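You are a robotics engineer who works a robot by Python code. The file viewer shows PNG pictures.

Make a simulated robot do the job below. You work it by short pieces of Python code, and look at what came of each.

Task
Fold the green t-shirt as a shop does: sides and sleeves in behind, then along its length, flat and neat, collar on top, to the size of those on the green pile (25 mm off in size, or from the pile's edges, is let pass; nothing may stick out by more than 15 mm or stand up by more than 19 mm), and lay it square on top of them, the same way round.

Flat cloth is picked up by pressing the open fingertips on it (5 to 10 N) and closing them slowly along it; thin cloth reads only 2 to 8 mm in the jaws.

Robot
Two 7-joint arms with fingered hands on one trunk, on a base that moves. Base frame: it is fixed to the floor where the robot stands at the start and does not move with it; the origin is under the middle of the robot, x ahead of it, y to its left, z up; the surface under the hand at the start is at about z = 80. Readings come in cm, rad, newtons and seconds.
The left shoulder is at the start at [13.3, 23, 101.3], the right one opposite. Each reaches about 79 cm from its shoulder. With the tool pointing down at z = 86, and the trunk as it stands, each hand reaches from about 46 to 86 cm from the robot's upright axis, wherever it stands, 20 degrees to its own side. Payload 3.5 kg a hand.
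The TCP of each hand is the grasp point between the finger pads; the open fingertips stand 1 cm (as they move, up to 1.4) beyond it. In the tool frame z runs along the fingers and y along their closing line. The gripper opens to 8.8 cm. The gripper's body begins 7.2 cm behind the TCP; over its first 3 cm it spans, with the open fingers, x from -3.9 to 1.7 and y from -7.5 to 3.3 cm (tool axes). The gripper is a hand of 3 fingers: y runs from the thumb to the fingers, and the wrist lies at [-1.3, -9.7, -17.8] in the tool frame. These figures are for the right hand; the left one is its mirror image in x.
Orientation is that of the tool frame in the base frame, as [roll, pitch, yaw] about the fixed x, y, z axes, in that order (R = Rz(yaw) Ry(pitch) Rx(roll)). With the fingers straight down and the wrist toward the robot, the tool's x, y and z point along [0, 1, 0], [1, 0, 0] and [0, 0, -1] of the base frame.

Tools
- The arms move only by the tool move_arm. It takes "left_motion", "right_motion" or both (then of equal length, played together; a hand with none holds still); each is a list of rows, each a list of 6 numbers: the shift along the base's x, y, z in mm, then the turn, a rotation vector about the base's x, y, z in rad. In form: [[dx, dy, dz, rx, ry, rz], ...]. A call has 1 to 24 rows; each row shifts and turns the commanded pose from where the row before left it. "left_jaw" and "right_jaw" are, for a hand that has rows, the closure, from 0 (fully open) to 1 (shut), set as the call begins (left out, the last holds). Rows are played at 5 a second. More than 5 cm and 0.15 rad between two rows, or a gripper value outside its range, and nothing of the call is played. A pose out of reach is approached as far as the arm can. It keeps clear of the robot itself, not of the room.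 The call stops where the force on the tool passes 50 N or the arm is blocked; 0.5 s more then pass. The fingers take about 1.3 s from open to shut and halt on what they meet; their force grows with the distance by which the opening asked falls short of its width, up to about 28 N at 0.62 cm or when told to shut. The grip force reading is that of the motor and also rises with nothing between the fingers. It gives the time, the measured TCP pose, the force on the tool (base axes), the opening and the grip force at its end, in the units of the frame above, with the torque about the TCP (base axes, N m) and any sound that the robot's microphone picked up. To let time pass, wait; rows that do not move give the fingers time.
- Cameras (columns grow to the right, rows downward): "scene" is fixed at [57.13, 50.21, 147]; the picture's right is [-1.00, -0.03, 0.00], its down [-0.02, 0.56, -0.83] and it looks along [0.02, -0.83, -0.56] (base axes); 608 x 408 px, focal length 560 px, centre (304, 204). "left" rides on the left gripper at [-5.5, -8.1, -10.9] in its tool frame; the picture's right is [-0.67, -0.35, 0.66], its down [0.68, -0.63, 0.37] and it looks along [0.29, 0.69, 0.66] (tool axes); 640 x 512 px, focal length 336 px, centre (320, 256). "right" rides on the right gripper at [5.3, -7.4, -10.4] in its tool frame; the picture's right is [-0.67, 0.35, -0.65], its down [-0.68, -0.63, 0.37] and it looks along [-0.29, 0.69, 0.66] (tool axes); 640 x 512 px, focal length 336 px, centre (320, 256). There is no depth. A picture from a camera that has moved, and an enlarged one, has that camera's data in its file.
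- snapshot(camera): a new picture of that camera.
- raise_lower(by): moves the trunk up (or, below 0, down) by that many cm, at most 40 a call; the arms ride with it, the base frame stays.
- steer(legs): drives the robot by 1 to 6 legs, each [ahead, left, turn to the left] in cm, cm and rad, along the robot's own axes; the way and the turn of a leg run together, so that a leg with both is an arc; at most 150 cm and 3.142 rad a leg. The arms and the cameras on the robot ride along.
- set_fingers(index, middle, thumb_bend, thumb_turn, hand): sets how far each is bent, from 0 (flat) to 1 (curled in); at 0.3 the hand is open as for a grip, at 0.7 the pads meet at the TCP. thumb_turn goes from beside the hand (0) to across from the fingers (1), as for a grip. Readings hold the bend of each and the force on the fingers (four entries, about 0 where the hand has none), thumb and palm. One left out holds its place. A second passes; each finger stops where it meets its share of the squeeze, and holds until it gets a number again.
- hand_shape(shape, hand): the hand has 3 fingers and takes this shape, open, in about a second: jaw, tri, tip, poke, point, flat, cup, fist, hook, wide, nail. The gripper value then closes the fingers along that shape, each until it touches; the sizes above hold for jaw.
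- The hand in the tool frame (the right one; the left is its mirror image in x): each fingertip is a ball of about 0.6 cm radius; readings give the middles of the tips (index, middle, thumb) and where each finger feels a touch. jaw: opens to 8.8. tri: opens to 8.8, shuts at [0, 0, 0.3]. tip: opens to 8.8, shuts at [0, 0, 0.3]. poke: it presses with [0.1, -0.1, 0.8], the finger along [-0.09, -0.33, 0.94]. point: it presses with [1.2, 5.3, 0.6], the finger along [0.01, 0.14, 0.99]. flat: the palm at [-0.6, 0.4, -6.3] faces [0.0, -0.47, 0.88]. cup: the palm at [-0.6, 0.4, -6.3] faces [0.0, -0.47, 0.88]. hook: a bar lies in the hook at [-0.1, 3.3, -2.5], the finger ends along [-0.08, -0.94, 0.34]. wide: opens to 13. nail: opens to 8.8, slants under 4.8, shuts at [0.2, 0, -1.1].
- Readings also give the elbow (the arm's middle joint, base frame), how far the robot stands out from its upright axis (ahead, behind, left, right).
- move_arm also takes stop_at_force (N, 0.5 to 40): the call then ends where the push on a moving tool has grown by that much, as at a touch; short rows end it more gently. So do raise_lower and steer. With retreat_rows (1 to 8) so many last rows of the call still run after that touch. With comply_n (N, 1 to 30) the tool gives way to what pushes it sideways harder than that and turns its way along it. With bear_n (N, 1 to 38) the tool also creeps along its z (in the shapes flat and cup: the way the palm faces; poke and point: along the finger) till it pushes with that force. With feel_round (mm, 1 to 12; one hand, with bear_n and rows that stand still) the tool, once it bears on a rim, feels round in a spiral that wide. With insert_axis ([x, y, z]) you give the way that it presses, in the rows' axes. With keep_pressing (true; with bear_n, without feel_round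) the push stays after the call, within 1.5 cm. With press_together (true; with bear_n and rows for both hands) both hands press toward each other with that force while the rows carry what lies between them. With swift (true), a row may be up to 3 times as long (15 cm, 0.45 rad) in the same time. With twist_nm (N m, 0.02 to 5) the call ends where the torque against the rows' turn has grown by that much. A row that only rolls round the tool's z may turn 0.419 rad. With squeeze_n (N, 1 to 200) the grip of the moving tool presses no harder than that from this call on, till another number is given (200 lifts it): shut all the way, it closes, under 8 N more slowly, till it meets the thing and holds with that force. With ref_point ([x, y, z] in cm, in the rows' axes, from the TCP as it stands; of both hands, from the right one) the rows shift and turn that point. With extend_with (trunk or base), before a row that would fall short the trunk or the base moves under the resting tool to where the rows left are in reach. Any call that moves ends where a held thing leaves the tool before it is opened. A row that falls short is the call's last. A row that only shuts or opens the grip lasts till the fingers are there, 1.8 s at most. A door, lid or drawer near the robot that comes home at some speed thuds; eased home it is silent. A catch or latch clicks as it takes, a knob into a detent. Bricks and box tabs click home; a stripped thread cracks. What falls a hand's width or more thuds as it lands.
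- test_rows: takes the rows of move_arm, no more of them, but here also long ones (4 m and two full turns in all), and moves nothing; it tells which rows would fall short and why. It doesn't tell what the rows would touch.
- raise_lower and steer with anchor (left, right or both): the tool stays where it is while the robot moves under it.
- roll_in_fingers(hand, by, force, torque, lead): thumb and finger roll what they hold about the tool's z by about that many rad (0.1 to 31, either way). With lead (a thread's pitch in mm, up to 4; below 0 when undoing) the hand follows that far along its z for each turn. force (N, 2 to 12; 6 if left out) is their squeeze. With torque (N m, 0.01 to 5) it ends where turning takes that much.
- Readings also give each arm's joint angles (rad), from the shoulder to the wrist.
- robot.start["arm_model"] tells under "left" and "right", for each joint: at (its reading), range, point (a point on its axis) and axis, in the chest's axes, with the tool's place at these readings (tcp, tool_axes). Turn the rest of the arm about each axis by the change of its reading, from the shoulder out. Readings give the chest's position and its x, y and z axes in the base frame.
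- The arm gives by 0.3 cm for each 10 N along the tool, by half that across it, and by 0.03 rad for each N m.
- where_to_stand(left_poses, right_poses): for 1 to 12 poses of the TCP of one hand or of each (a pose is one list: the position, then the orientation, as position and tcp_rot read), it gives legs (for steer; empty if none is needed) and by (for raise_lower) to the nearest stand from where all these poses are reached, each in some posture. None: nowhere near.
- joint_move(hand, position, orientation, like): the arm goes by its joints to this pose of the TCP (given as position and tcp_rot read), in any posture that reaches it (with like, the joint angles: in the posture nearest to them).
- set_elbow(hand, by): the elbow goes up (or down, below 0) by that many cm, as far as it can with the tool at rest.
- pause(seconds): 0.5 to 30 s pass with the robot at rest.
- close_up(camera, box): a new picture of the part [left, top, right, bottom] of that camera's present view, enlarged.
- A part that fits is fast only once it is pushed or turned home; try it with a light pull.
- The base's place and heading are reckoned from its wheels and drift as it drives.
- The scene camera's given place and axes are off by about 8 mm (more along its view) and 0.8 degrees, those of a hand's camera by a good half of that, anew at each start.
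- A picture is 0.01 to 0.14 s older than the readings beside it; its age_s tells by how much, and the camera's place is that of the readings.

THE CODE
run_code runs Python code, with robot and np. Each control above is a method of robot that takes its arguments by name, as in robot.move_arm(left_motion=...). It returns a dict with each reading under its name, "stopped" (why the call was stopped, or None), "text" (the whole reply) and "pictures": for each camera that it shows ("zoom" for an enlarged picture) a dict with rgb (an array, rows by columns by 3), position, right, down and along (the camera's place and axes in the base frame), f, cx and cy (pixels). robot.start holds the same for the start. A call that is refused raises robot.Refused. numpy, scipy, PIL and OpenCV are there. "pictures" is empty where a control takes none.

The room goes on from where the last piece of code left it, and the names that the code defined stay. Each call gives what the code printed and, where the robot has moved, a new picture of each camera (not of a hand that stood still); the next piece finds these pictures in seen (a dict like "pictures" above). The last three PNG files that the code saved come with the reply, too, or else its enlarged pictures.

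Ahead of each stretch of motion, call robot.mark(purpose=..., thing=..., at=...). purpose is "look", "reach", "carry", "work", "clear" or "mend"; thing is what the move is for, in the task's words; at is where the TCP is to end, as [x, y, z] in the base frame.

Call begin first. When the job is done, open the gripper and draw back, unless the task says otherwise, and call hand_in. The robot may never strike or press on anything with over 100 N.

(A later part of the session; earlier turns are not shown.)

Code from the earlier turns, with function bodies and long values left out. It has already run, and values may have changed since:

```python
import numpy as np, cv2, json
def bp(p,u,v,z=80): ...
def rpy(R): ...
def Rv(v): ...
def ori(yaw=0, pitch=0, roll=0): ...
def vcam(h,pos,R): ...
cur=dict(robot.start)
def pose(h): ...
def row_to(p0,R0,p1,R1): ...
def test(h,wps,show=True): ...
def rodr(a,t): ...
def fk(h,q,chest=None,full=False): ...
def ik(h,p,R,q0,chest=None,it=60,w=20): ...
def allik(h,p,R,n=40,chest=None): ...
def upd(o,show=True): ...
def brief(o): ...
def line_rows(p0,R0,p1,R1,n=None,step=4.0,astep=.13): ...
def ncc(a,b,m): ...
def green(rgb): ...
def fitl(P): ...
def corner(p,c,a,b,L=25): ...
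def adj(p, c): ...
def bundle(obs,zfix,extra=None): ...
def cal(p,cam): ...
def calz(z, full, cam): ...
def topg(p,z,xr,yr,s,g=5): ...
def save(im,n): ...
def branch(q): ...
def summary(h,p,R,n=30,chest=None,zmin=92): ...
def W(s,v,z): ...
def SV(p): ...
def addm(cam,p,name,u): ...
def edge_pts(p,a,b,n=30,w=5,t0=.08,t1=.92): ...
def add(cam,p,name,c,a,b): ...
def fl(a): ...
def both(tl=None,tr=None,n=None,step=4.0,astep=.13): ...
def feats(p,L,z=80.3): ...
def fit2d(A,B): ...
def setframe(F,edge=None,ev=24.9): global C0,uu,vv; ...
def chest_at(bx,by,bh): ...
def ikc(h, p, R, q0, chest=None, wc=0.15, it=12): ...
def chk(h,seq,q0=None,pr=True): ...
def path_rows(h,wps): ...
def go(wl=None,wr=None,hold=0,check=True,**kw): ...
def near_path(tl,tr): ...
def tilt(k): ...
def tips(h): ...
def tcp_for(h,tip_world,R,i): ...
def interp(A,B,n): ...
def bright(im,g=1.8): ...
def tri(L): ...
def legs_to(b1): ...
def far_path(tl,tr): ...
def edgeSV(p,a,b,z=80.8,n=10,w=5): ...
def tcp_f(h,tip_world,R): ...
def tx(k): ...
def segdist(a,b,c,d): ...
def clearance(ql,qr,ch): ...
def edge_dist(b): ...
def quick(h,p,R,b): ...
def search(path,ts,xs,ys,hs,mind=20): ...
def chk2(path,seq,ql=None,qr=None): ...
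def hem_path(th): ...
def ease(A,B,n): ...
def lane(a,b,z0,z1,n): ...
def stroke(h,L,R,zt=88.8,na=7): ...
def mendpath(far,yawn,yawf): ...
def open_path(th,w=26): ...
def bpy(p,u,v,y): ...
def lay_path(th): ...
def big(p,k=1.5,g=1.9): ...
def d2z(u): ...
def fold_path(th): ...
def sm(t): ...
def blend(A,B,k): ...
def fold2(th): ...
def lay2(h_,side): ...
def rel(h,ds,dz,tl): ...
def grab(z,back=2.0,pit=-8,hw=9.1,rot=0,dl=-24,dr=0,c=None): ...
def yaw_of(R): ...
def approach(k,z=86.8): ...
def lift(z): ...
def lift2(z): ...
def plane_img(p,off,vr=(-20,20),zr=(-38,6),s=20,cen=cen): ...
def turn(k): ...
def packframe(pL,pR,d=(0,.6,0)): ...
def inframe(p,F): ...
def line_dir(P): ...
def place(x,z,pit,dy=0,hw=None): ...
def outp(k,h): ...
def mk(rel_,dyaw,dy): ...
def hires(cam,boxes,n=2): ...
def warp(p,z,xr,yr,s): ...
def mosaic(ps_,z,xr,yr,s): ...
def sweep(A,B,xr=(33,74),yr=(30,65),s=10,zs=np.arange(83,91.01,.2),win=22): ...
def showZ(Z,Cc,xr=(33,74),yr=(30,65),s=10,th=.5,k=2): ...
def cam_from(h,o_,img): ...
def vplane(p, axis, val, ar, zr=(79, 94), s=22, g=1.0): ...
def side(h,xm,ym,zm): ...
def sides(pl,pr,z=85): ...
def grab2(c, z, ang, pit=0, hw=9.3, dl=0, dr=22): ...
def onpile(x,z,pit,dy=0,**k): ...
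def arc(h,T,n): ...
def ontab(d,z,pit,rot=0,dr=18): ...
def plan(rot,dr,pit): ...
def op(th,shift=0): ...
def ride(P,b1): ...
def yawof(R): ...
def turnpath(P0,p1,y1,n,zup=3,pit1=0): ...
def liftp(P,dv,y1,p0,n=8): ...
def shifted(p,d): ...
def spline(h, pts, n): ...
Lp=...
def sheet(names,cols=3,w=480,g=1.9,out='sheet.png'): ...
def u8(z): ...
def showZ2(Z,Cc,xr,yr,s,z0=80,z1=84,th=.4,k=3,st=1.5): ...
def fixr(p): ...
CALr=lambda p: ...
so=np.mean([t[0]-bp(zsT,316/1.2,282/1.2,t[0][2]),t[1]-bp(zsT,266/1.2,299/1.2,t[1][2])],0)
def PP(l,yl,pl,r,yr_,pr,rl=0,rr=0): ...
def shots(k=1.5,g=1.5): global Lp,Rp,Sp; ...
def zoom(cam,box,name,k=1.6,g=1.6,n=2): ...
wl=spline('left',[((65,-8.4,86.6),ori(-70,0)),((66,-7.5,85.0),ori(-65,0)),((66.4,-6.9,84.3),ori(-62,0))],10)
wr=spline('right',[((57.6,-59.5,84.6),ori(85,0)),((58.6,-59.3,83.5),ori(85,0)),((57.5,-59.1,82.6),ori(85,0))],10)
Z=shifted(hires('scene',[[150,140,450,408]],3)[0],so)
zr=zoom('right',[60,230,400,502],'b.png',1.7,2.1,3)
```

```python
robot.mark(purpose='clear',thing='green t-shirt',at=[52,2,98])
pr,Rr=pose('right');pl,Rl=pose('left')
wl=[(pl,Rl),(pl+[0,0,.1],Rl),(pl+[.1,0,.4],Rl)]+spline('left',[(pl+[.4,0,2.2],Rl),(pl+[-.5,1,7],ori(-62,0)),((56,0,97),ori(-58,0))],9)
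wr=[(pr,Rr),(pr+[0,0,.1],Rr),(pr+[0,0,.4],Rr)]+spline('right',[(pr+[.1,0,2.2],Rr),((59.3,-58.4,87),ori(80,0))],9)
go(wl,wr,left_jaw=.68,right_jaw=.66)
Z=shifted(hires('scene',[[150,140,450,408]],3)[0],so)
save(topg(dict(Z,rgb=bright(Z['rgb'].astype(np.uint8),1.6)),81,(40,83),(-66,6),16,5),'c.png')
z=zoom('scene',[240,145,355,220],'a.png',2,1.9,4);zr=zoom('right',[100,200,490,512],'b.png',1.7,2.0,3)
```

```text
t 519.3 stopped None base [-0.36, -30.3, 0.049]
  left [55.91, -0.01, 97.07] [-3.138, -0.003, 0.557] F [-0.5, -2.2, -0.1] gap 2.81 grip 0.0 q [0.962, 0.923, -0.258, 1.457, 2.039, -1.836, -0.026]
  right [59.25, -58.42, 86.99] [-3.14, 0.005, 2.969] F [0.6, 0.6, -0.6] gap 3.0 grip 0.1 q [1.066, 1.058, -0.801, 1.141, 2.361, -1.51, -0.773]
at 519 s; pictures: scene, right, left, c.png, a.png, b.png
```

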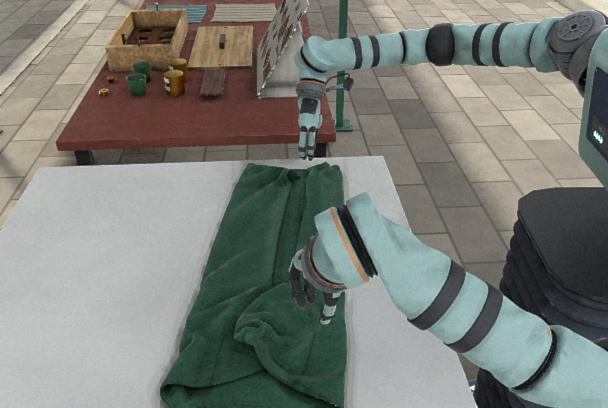

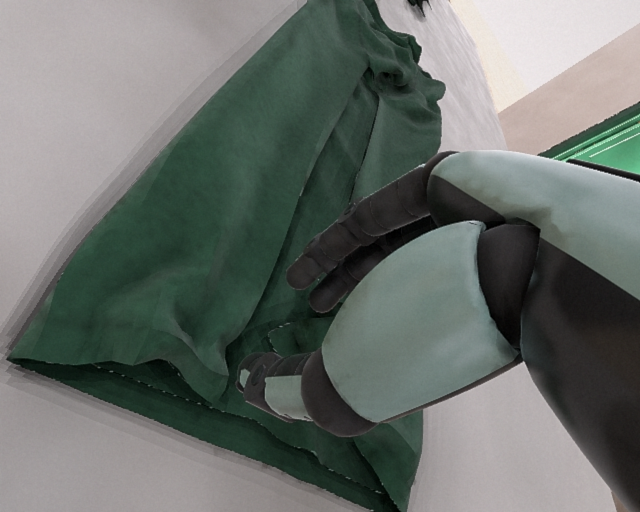

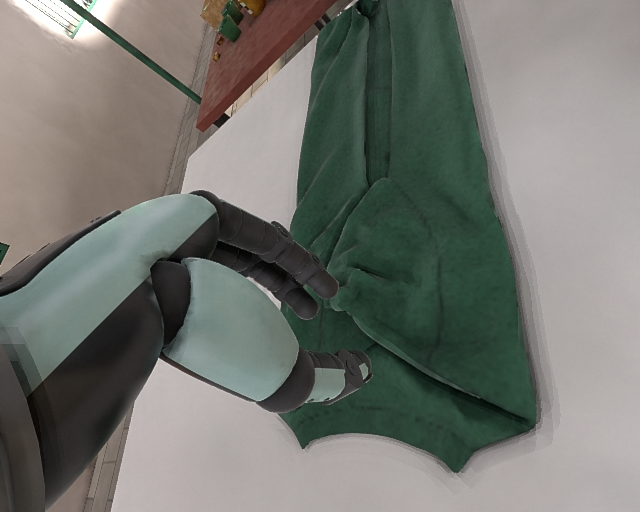

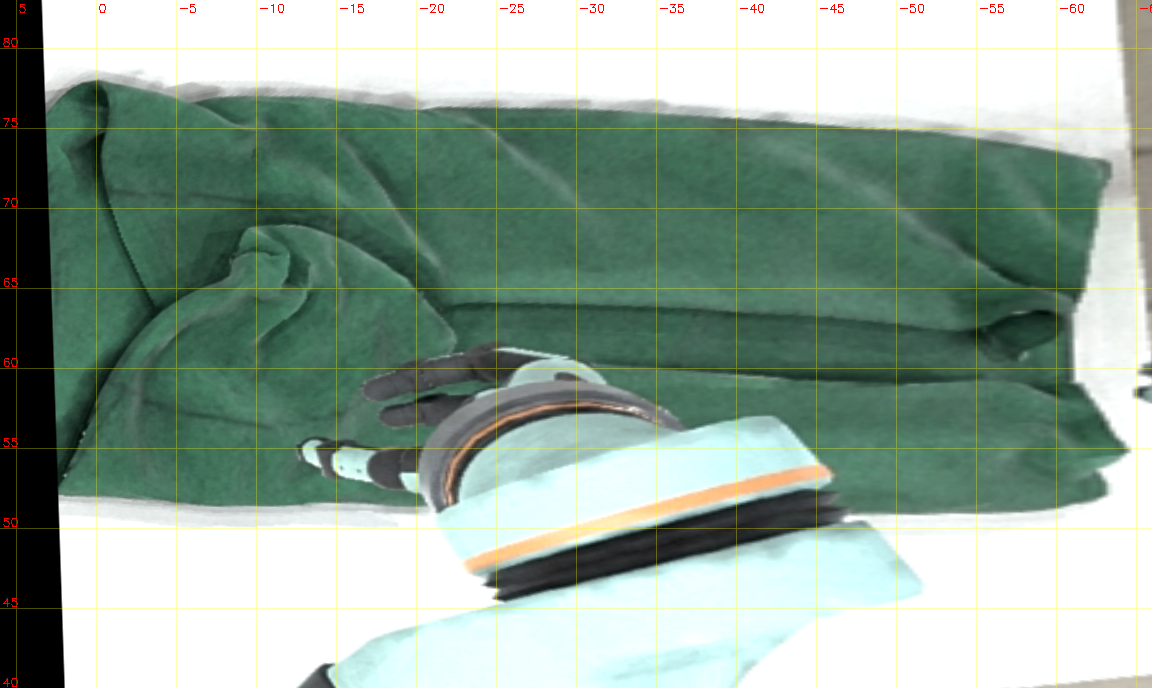

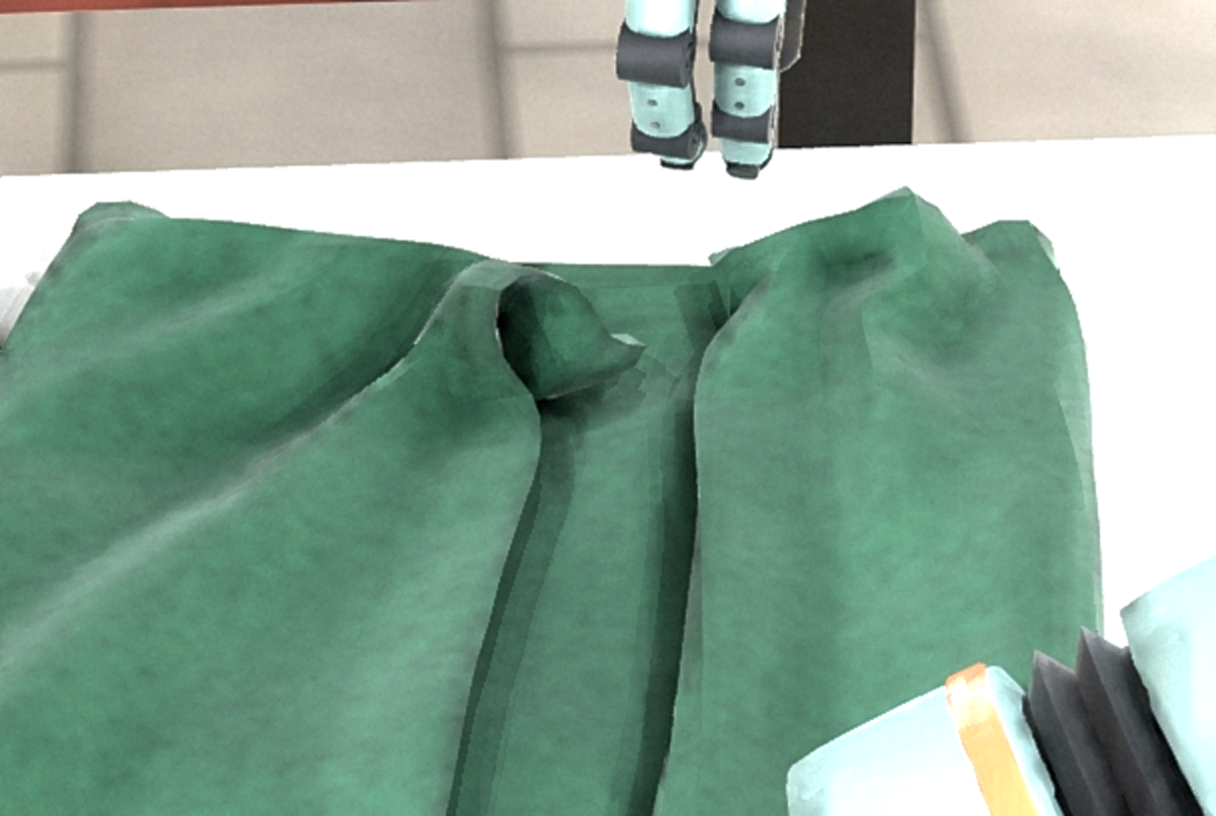

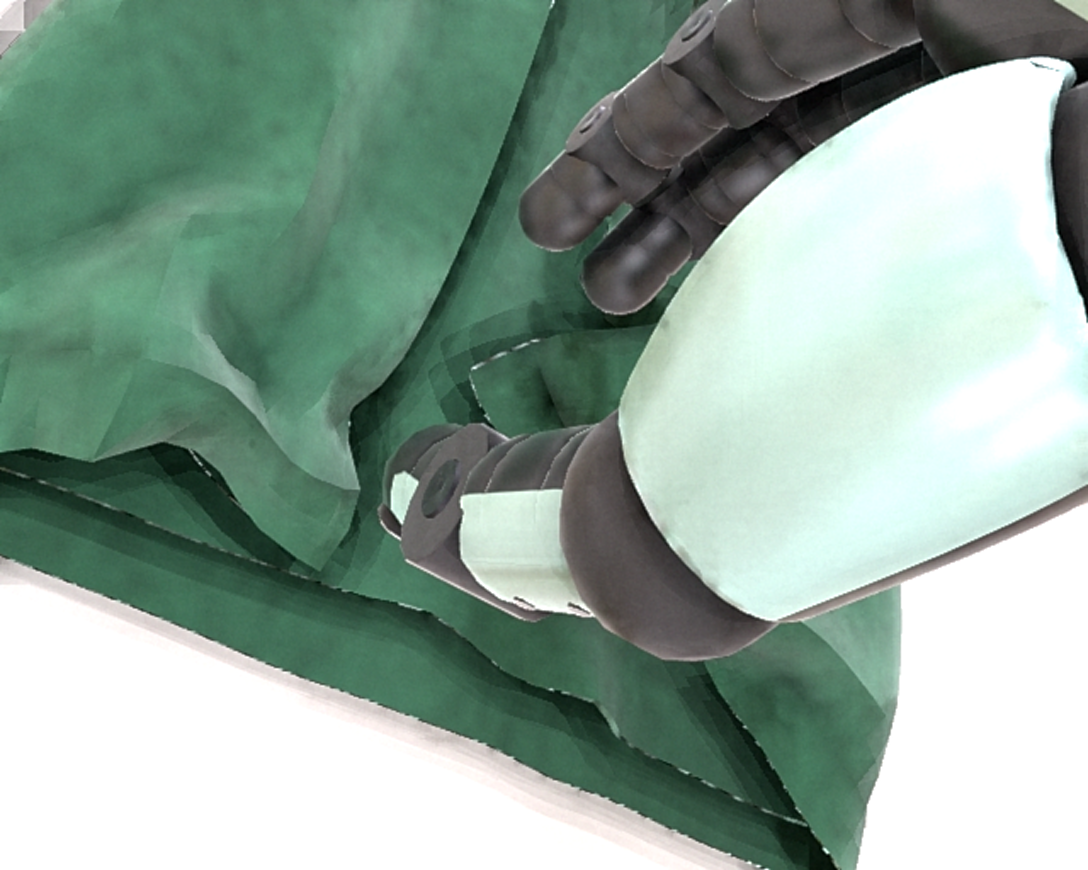

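```python
SA=[shifted(q,so) for q in hires('scene',[[150,260,300,408],[230,260,380,408]],4)]
LA=hires('left',[[270,130,560,362],[260,280,550,512]],4)
xr,yr=(48,81),(-26,10)
Zm,Cc=sweep(SA,LA,xr,yr,10,np.arange(80,87.01,.2),18)
save(showZ2(Zm,Cc,xr,yr,10,80,85.5,.35,3,1.5),'a.png')
shots()
save(topg(dict(Lp,rgb=bright(Lp['rgb'],1.7)),81,xr,yr,28,2),'b.png')
zl=zoom('left',[270,150,560,382],'c.png',1.7,1.8,3)
```

```text
at 519 s; pictures: a.png, b.png, c.png
```

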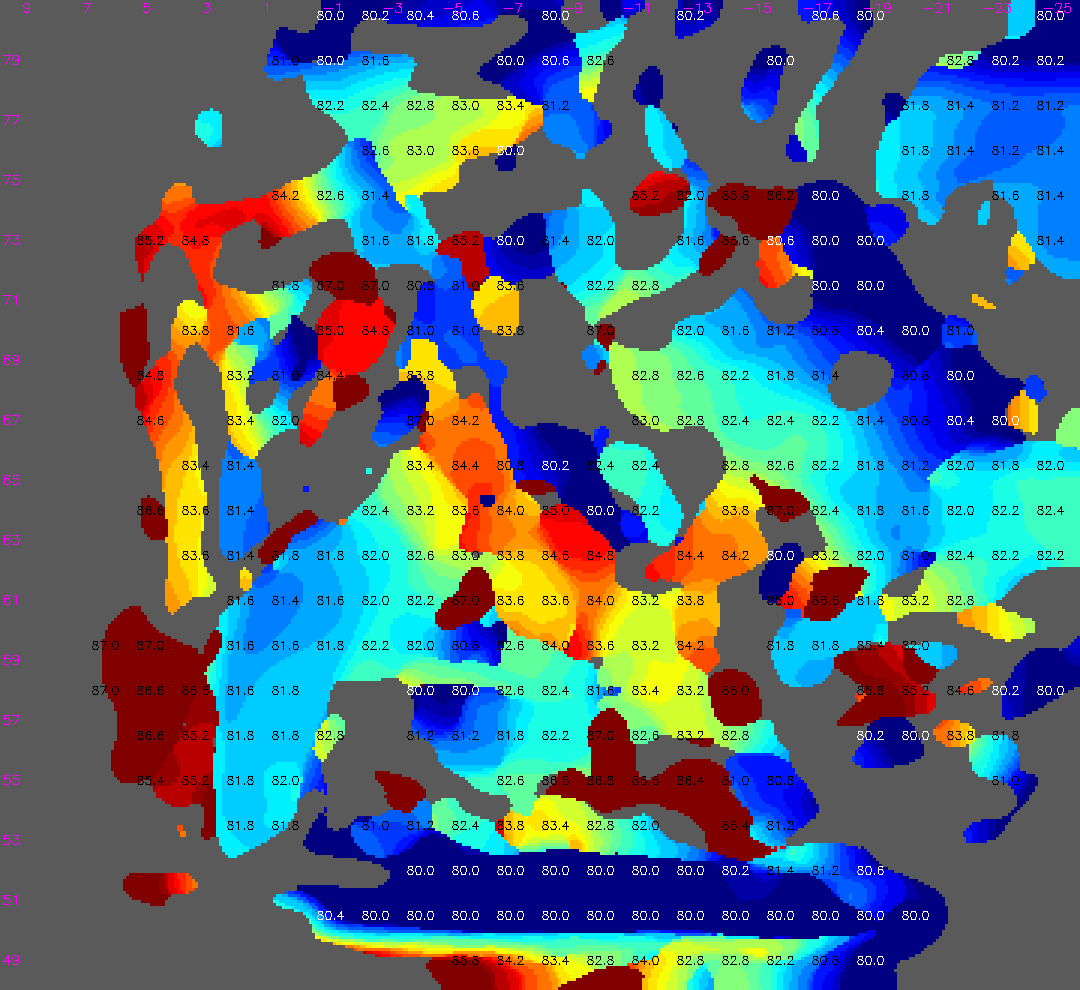

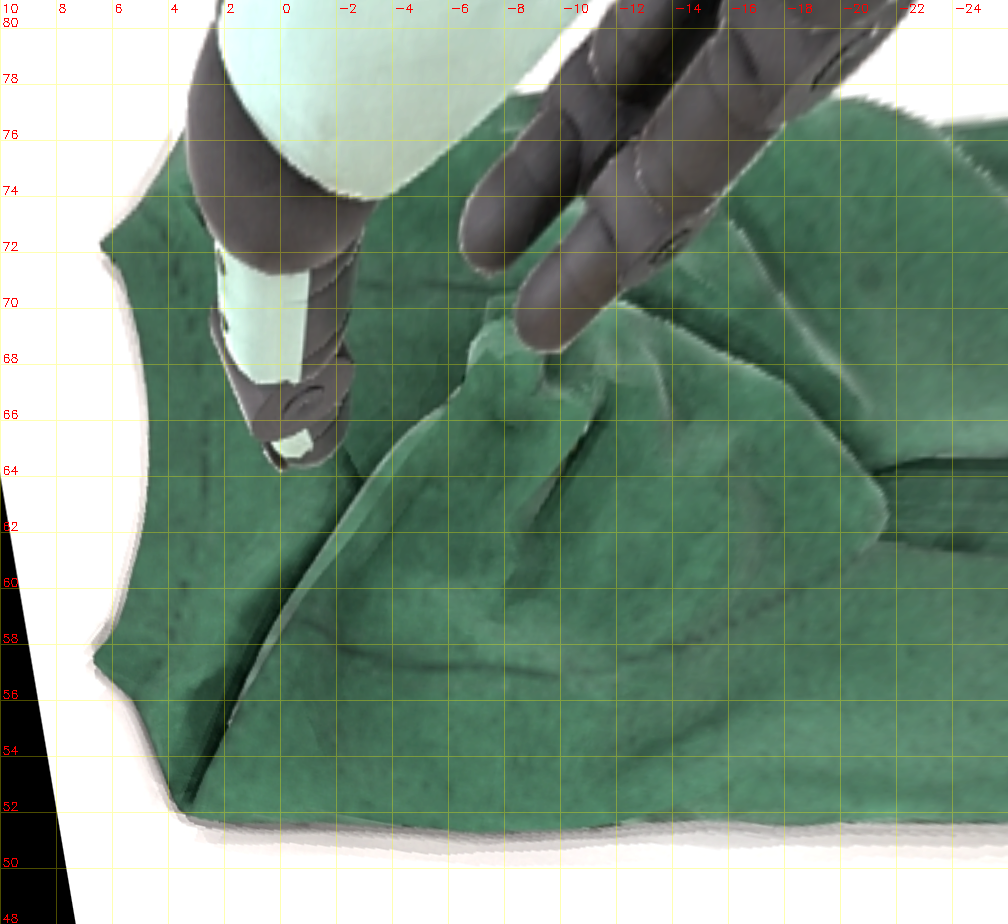

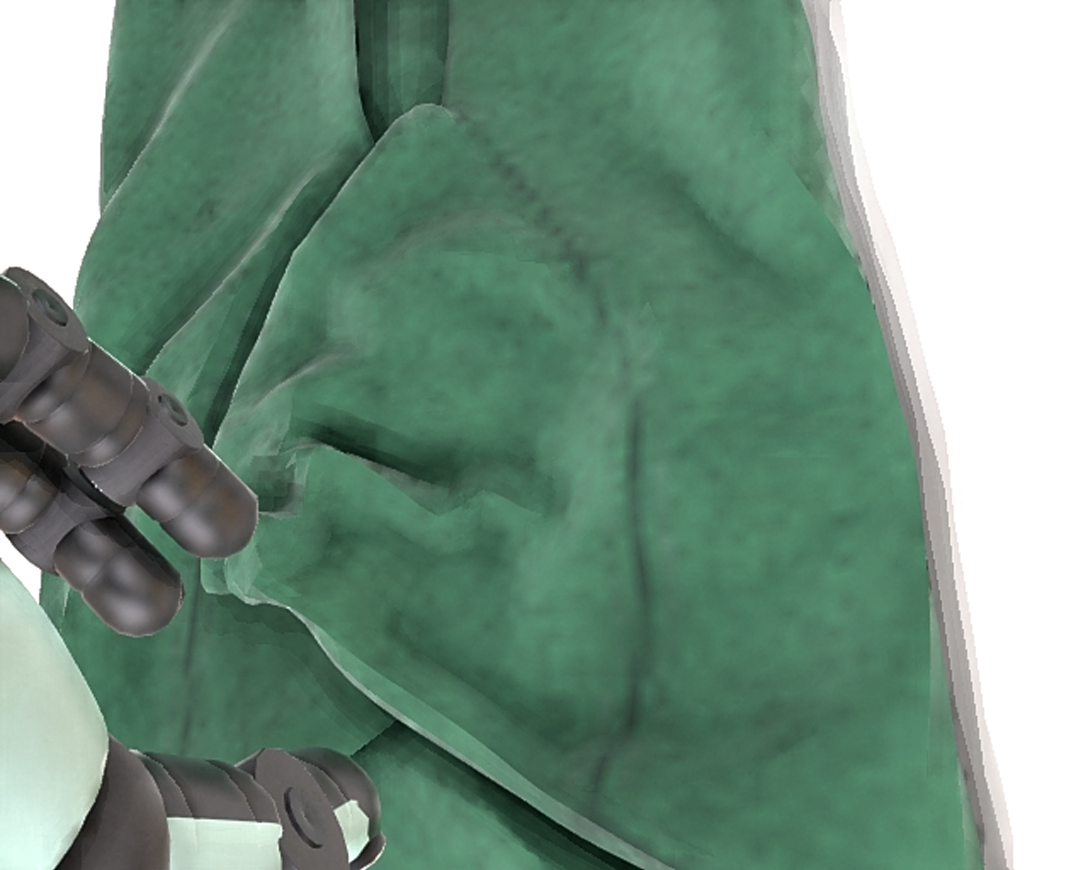

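```python
print(tri([(z,np.array((642,345))/2),(zr,np.array((470,368))/1.7)]))
print('near corner',tri([(z,np.array((710,258))/2),(zr,np.array((358,490))/1.7)]),'ridge',tri([(z,np.array((908,188))/2),(zr,np.array((165,440))/1.7)]))
for zz in (81,81.6,82.2):
    print(zz,[bp(zr,*(np.array(c)/1.7),zz).round(1)[:2].tolist() for c in [(470,368),(540,340),(650,325),(495,425),(358,490),(320,570),(400,370),(855,868),(700,665)]])
    print(zz,'sc',[bp(z,*(np.array(c)/2),zz).round(1)[:2].tolist() for c in [(642,345),(540,398),(610,335),(560,280),(500,262),(540,430),(710,258),(700,370)]])
im=np.hstack([topg(dict(q,rgb=bright(q['rgb'].astype(np.uint8),1.8)),81.8,(51,68),(-64,-51),44,1) for q in (zr,z)])
save(im,'a.png')
for yw,rl in [(105,0),(105,-10),(110,-12)]:
    R=ori(yw,0,rl);print(yw,rl,R[:,2].round(2),robot.test_rows(right_motion=path_rows('right',spline('right',[((62.3,-57.5,82),R)],10)))['text'])
```

```text
(array([ 60.63528589, -56.64204432,  81.76273304]), [0.35, 0.35])
near corner (array([ 59.31268424, -59.61481994,  82.14986854]), [0.37, 0.37]) ridge (array([ 55.55559918, -60.5359728 ,  83.46424969]), [0.82, 0.82])
81 [[61.4, -56.3], [62.7, -54.9], [65.5, -52.9], [62.3, -57.0], [60.2, -59.3], [60.1, -60.7], [60.0, -57.0], [74.4, -61.6], [68.8, -59.3]]
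81 sc [[60.4, -57.6], [62.4, -55.4], [61.1, -58.0], [62.2, -60.2], [63.6, -61.0], [62.4, -54.2], [59.0, -61.3], [59.1, -56.6]]
81.6 [[61.1, -56.6], [62.4, -55.2], [65.0, -53.3], [62.0, -57.3], [59.9, -59.5], [59.9, -60.8], [59.8, -57.3], [73.6, -61.7], [68.2, -59.5]]
81.6 sc [[60.3, -56.6], [62.4, -54.5], [61.0, -57.0], [62.2, -59.2], [63.5, -60.0], [62.3, -53.2], [59.0, -60.3], [59.1, -55.7]]
82.2 [[60.8, -56.9], [62.0, -55.6], [64.6, -53.8], [61.7, -57.6], [59.7, -59.7], [59.6, -60.9], [59.5, -57.6], [72.8, -61.8], [67.7, -59.7]]
82.2 sc [[60.3, -55.7], [62.3, -53.5], [61.0, -56.0], [62.1, -58.2], [63.5, -59.0], [62.2, -52.3], [59.0, -59.3], [59.0, -54.7]]
105 0 [-0.  0. -1.] right hand would fall short: row 9, 10 (row 9: the arm is stretched; short by 0.4 cm and 0.017 rad; the last pose is in reach with the trunk moved by -10.0 cm; with extend_with the robot looks for a place from which the rows are in reach)
right fingertips at the last pose, as now bent (base frame): [[61.3, -55.6, 81.7], [62.6, -55.2, 81.7], [62.9, -59.6, 81.7]]
105 -10 [ 0.17  0.04 -0.98] every row is in reach
right fingertips at the last pose, as now bent (base frame): [[61.3, -55.6, 81.6], [62.7, -55.2, 81.9], [62.9, -59.6, 81.7]]
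110 -12 [ 0.2   0.07 -0.98] every row is in reach
right fingertips at the last pose, as now bent (base frame): [[61.2, -55.7, 81.6], [62.5, -55.2, 81.9], [63.1, -59.5, 81.7]]
at 519 s; pictures: scene, a.png
```

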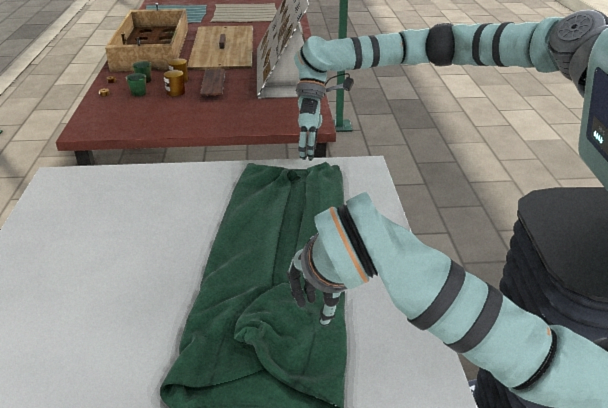

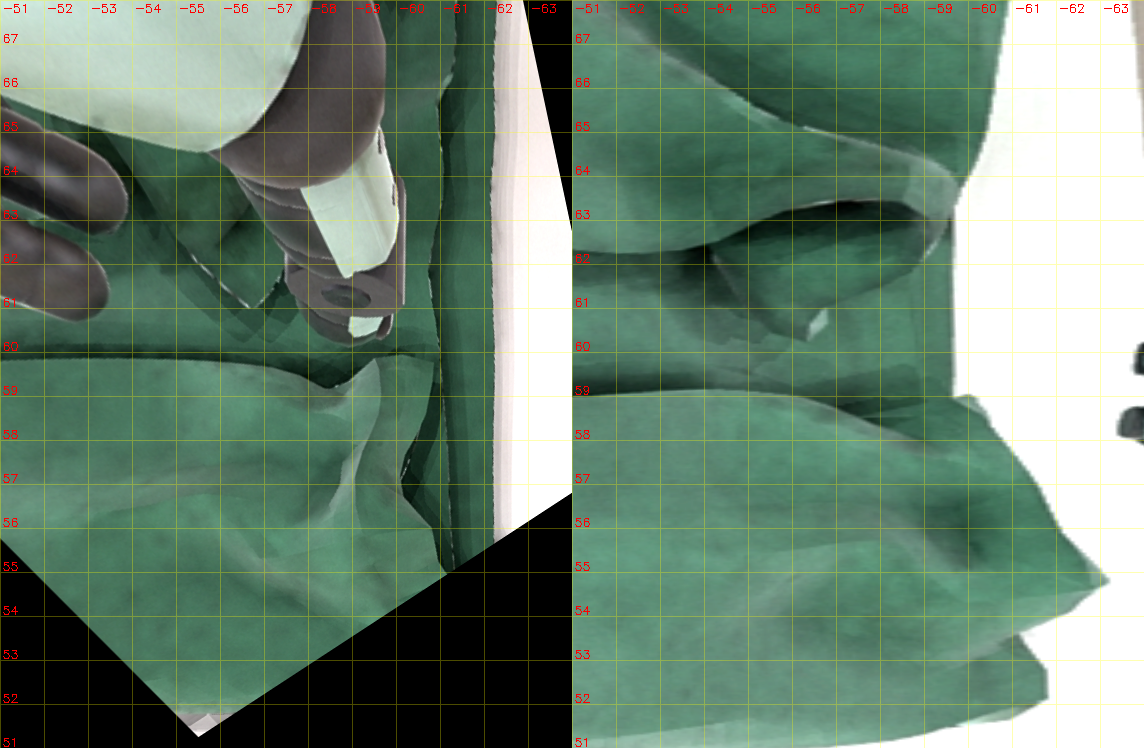

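```python
robot.mark(purpose='reach',thing='far hem corner of the green t-shirt (curled)',at=[62.35,-57,81.9])
R=ori(105,0,-10)
go(None,spline('right',[((61.8,-57.2,85.2),ori(99,0,-8)),((62.3,-57.0,83.4),R),((62.3,-57.0,81.92),R)],9),hold=1)
print(tips('right'))
zr=zoom('right',[150,220,430,444],'a.png',1.6,2.0,3);z=zoom('scene',[255,150,345,210],'b.png',2,1.9,3)
```

```text
t 521.5 stopped None base [-0.36, -30.3, 0.049]
  left [55.88, 0.04, 97.08] [-3.138, -0.002, 0.555] F [-0.3, -2.2, 0.1] gap 2.81 grip 0.0 q [0.962, 0.925, -0.258, 1.459, 2.04, -1.838, -0.026]
  right [62.38, -56.95, 81.87] [3.133, 0.171, -2.887] F [1.9, 2.0, -1.5] gap 3.0 grip 0.1 q [1.155, 0.777, -0.747, 0.663, 2.377, -1.756, -1.347]
[[ 61.4317781  -54.99270463  81.44991661]
 [ 62.78583888 -54.69216518  81.70913749]
 [ 62.97222486 -59.05616495  81.56399527]]
at 521 s; pictures: scene, right, a.png, b.png
```

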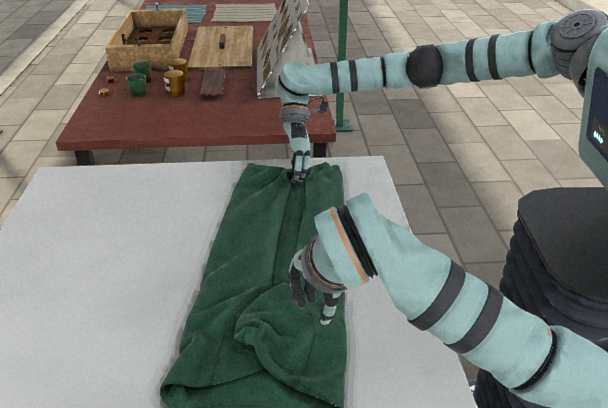

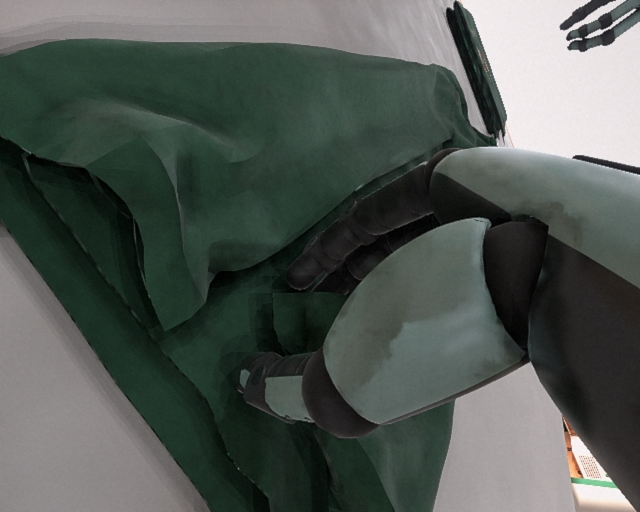

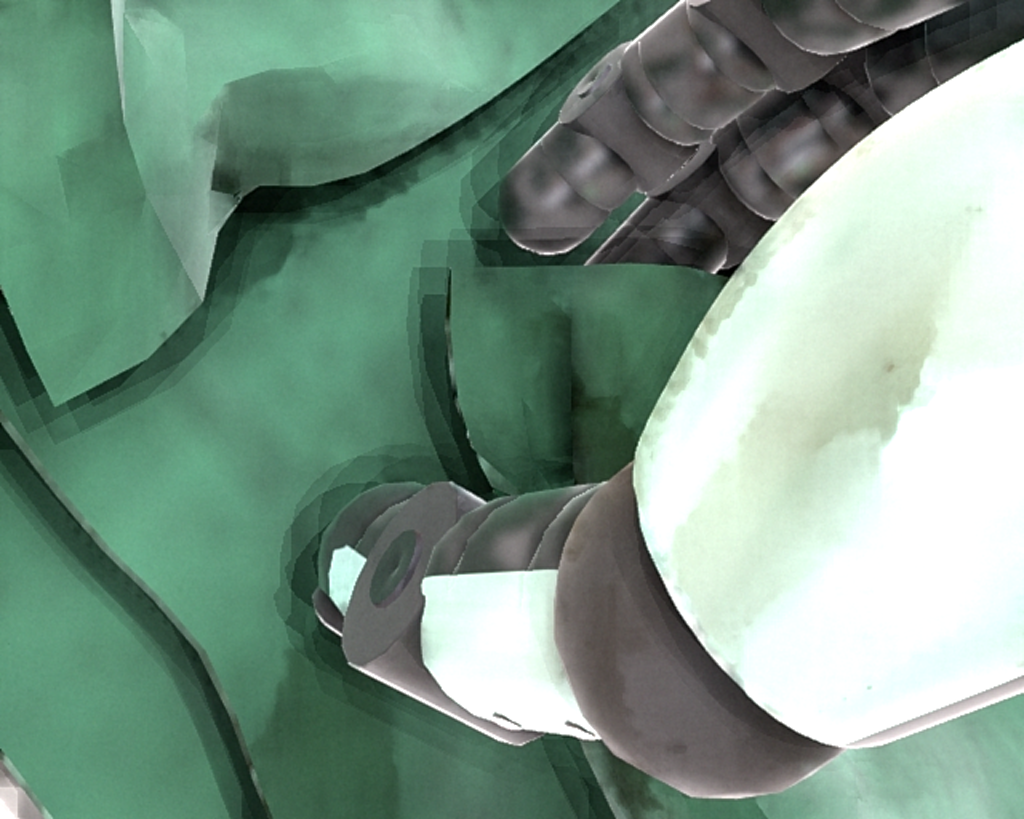

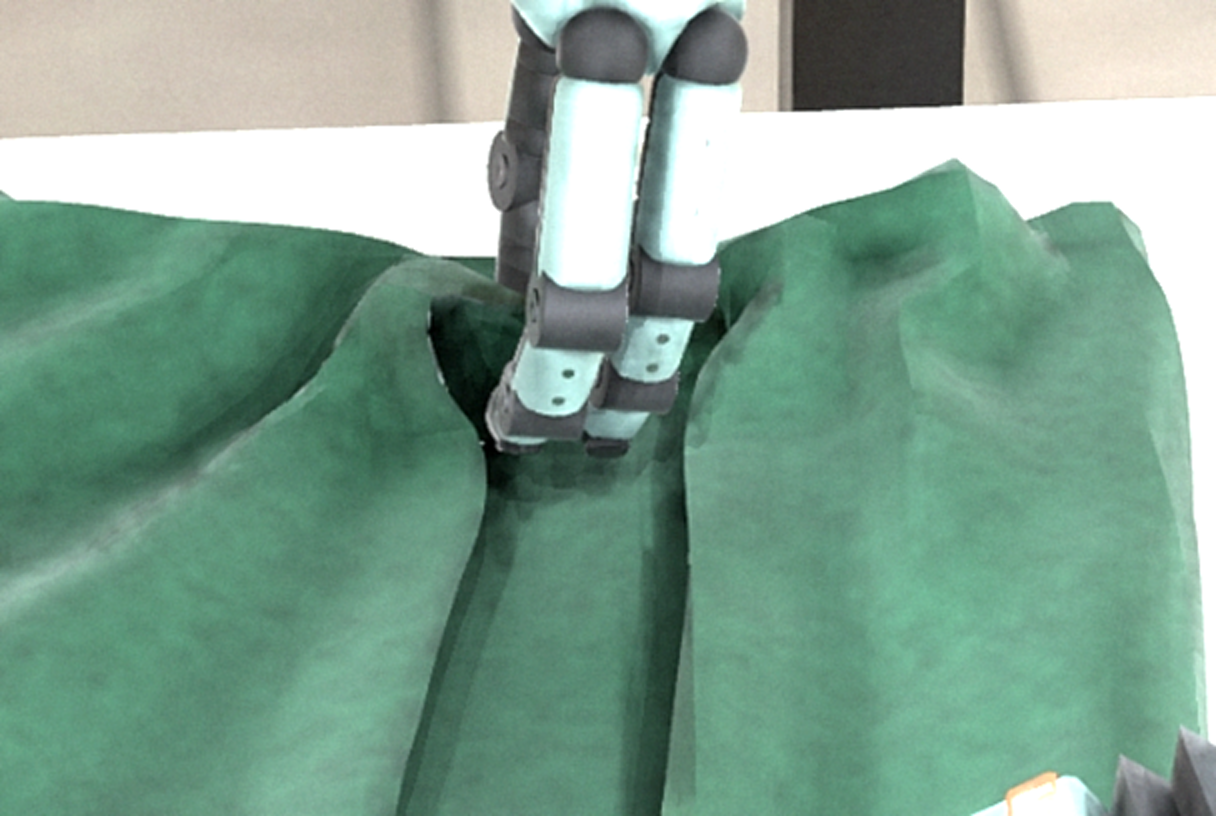

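```python
pr,Rr=pose('right')
go(None,interp((pr,Rr),(pr+[.25,.5,-.05],Rr),8),right_jaw=1,squeeze_n=7.5,hold=1)
print(cur['right_fingertips'])
robot.mark(purpose='work',thing='far hem corner of the green t-shirt (draw flat)',at=[61.4,-61,82.5])
pr,Rr=pose('right')
go(None,[(pr,Rr)]+interp((pr,Rr),(pr+[-.4,-1.3,1.0],Rr),3),right_jaw=1,squeeze_n=14)
print(cur['right_fingertips'])
zr=zoom('right',[150,220,430,444],'a.png',1.6,2.0,3);z=zoom('scene',[255,150,345,210],'b.png',2,1.9,3)
```

```text
t 524.0 stopped None base [-0.36, -30.3, 0.049]
  left [55.89, 0.05, 97.07] [-3.138, -0.002, 0.555] F [-0.5, -1.9, 0.0] gap 2.81 grip 0.0 q [0.962, 0.925, -0.258, 1.457, 2.04, -1.838, -0.026]
  right [62.66, -56.47, 81.91] [3.135, 0.171, -2.886] F [1.1, 0.6, -1.3] gap 0.0 grip 7.8 q [1.168, 0.761, -0.749, 0.646, 2.37, -1.752, -1.349]
[[0.49, 0.26, 0.3], [-0.89, 0.27, 0.52], [0.08, -0.89, 0.37]]
t 525.2 stopped None base [-0.36, -30.3, 0.049]
  left [55.88, 0.04, 97.08] [-3.138, -0.002, 0.555] F [-0.2, -1.7, -0.1] gap 2.81 grip 0.0 q [0.962, 0.925, -0.258, 1.457, 2.04, -1.838, -0.026]
  right [62.26, -57.71, 82.82] [3.135, 0.173, -2.886] F [1.8, 1.7, -1.6] gap 0.0 grip 14.2 q [1.154, 0.803, -0.737, 0.688, 2.388, -1.777, -1.326]
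[[0.49, 0.26, 0.3], [-1.09, 0.17, 0.4], [-0.06, -0.78, 0.41]]
at 525 s; pictures: scene, right, a.png, b.png
```

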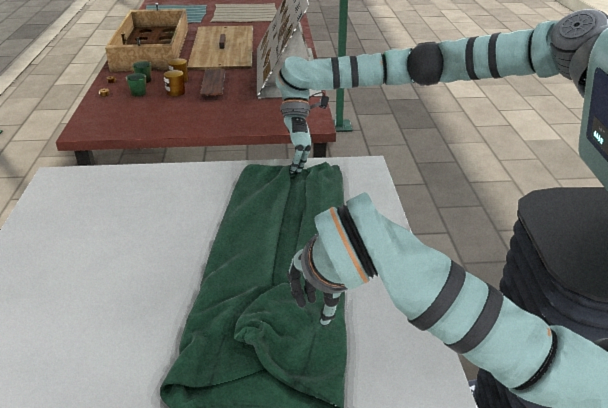

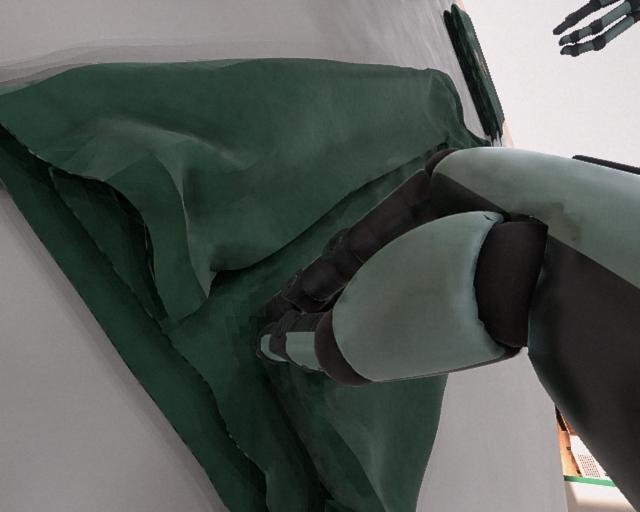

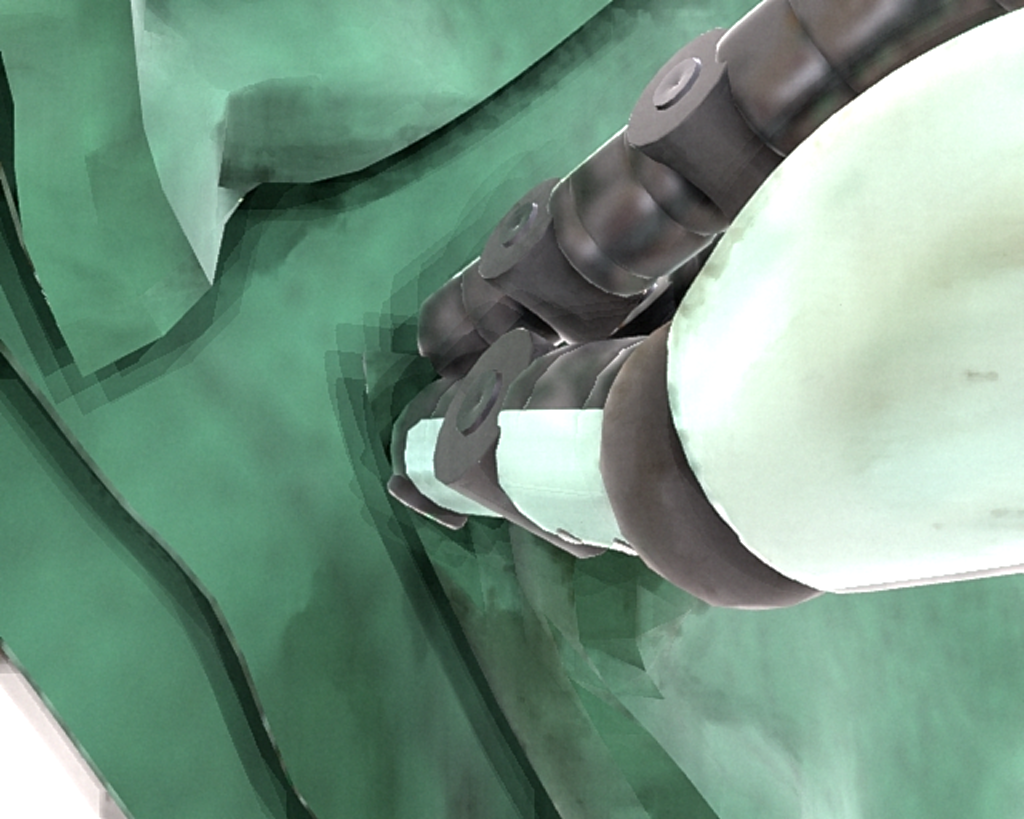

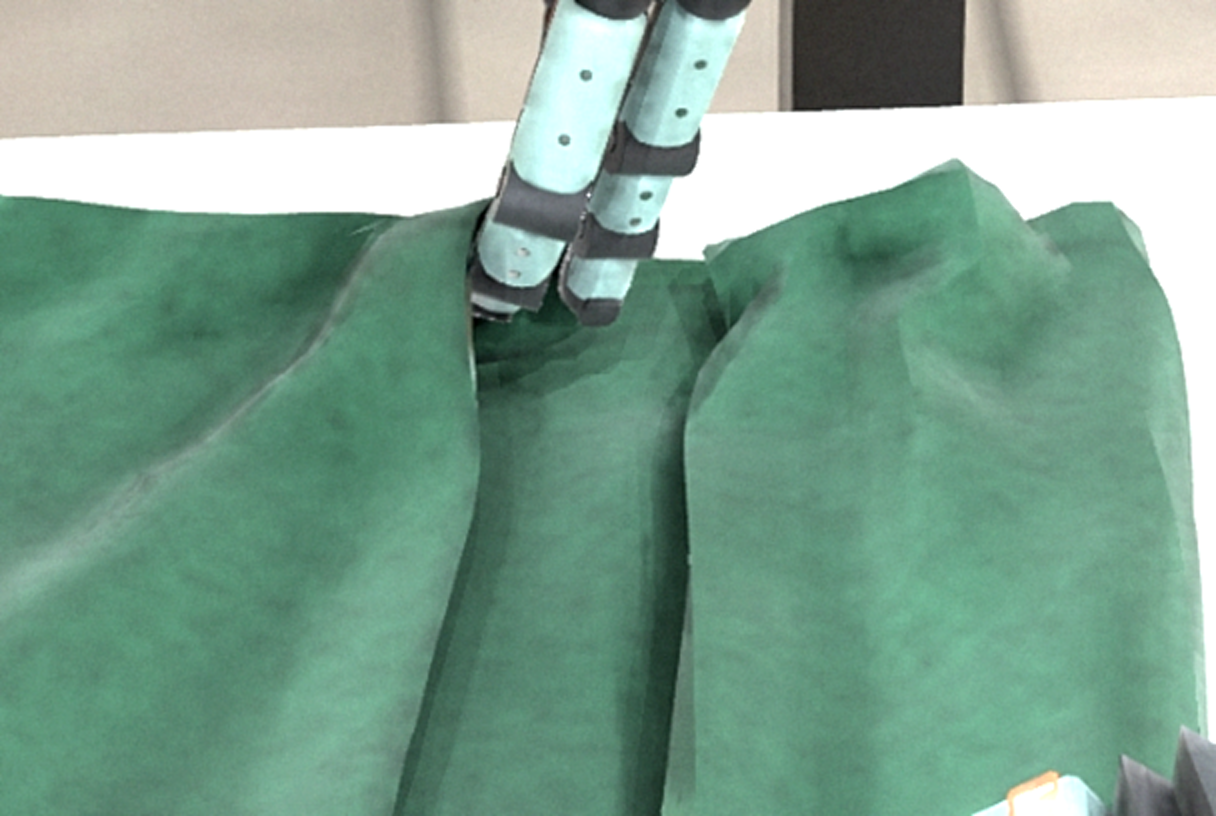

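```python
pr,Rr=pose('right')
go(None,spline('right',[((61.6,-59.6,83.0),ori(108,0,-10)),((60.8,-61.2,82.6),ori(112,0,-10))],6))
print(cur['right_fingertips'])
zr=zoom('right',[120,200,480,488],'a.png',1.6,2.0,3);z=zoom('scene',[235,148,355,228],'b.png',2,1.9,3)
```

```text
t 526.9 stopped None base [-0.36, -30.3, 0.049]
  left [55.88, 0.03, 97.08] [-3.138, -0.002, 0.557] F [-0.3, -1.7, 0.1] gap 2.81 grip 0.1 q [0.962, 0.925, -0.258, 1.457, 2.04, -1.838, -0.026]
  right [60.84, -61.22, 82.64] [-3.138, 0.175, -2.752] F [1.9, 1.5, -1.5] gap 0.0 grip 13.5 q [1.164, 0.812, -0.716, 0.583, 2.443, -1.953, -1.443]
[[0.49, 0.26, 0.3], [-1.09, 0.17, 0.4], [-0.06, -0.78, 0.41]]
at 527 s; pictures: scene, right, a.png, b.png
```

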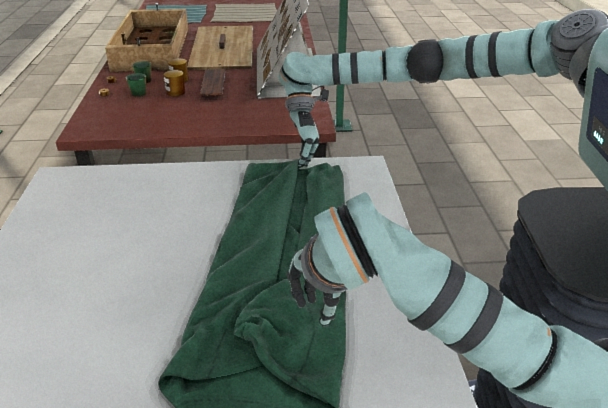

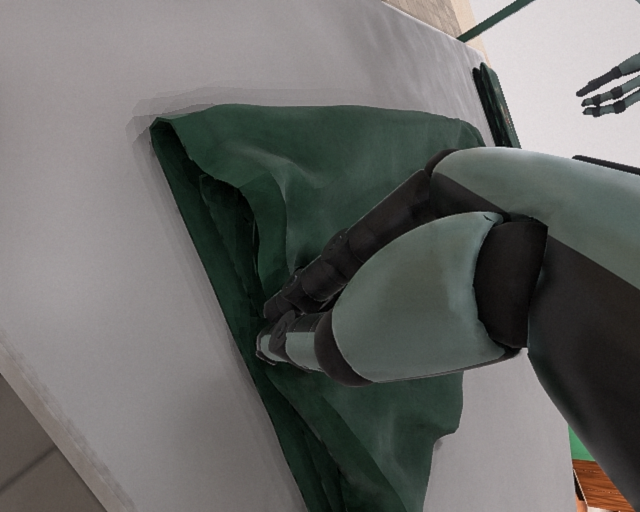

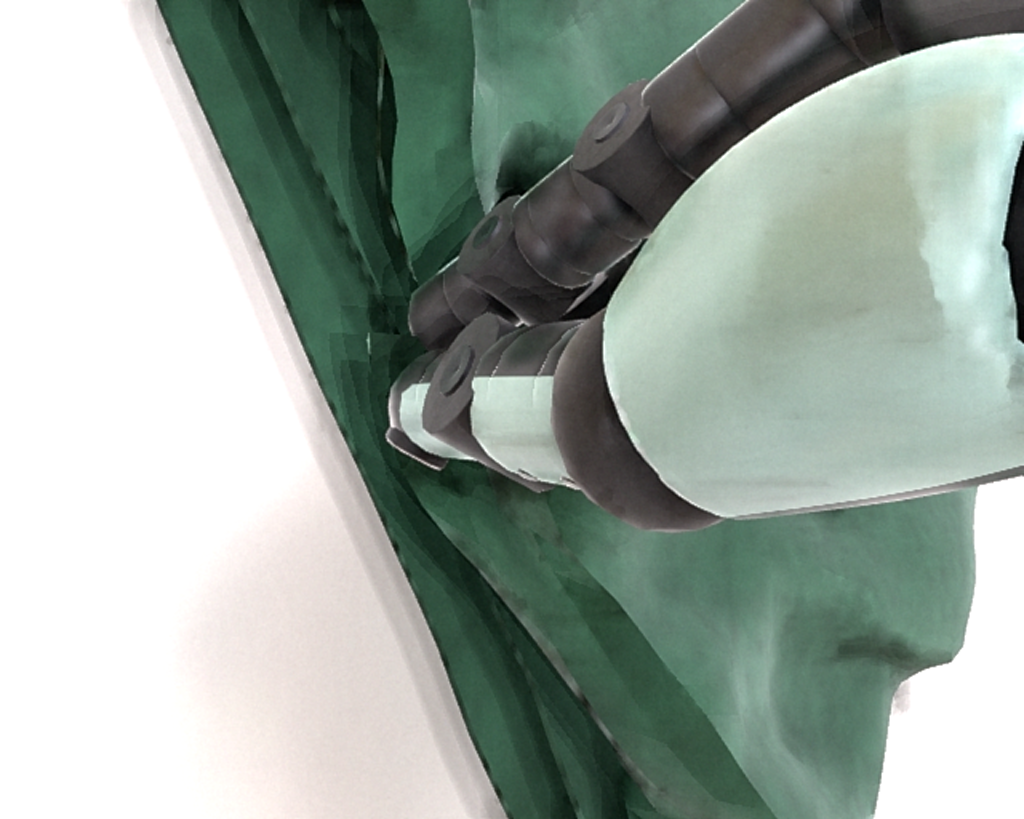

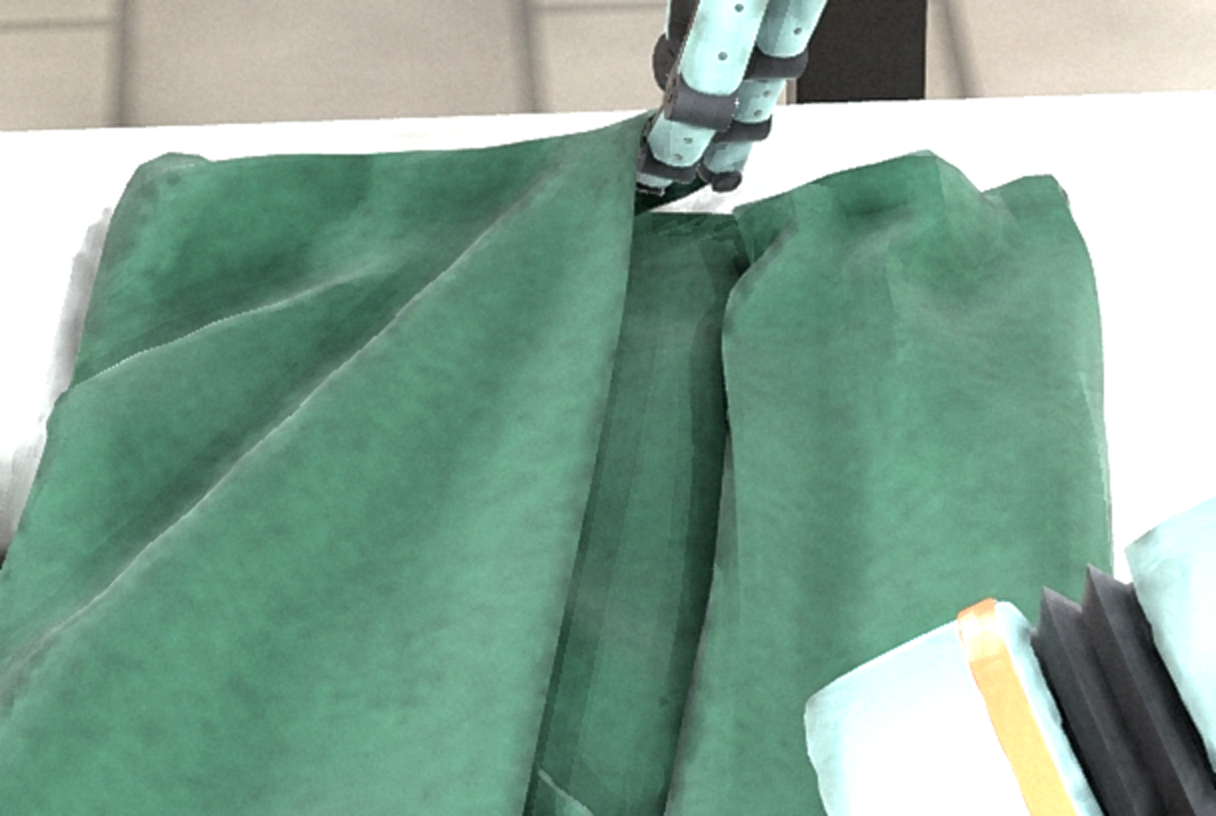

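```python
Z=shifted(hires('scene',[[150,140,450,408]],3)[0],so)
save(topg(dict(Z,rgb=bright(Z['rgb'].astype(np.uint8),1.6)),81,(45,83),(-66,6),16,5),'c.png')
shots();save(topg(dict(Lp,rgb=bright(Lp['rgb'],1.7)),81,(48,81),(-26,10),24,2),'b.png')
z=zoom('scene',[140,240,360,408],'a.png',2,1.8,3)
```

```text
at 527 s; pictures: c.png, b.png, a.png
```

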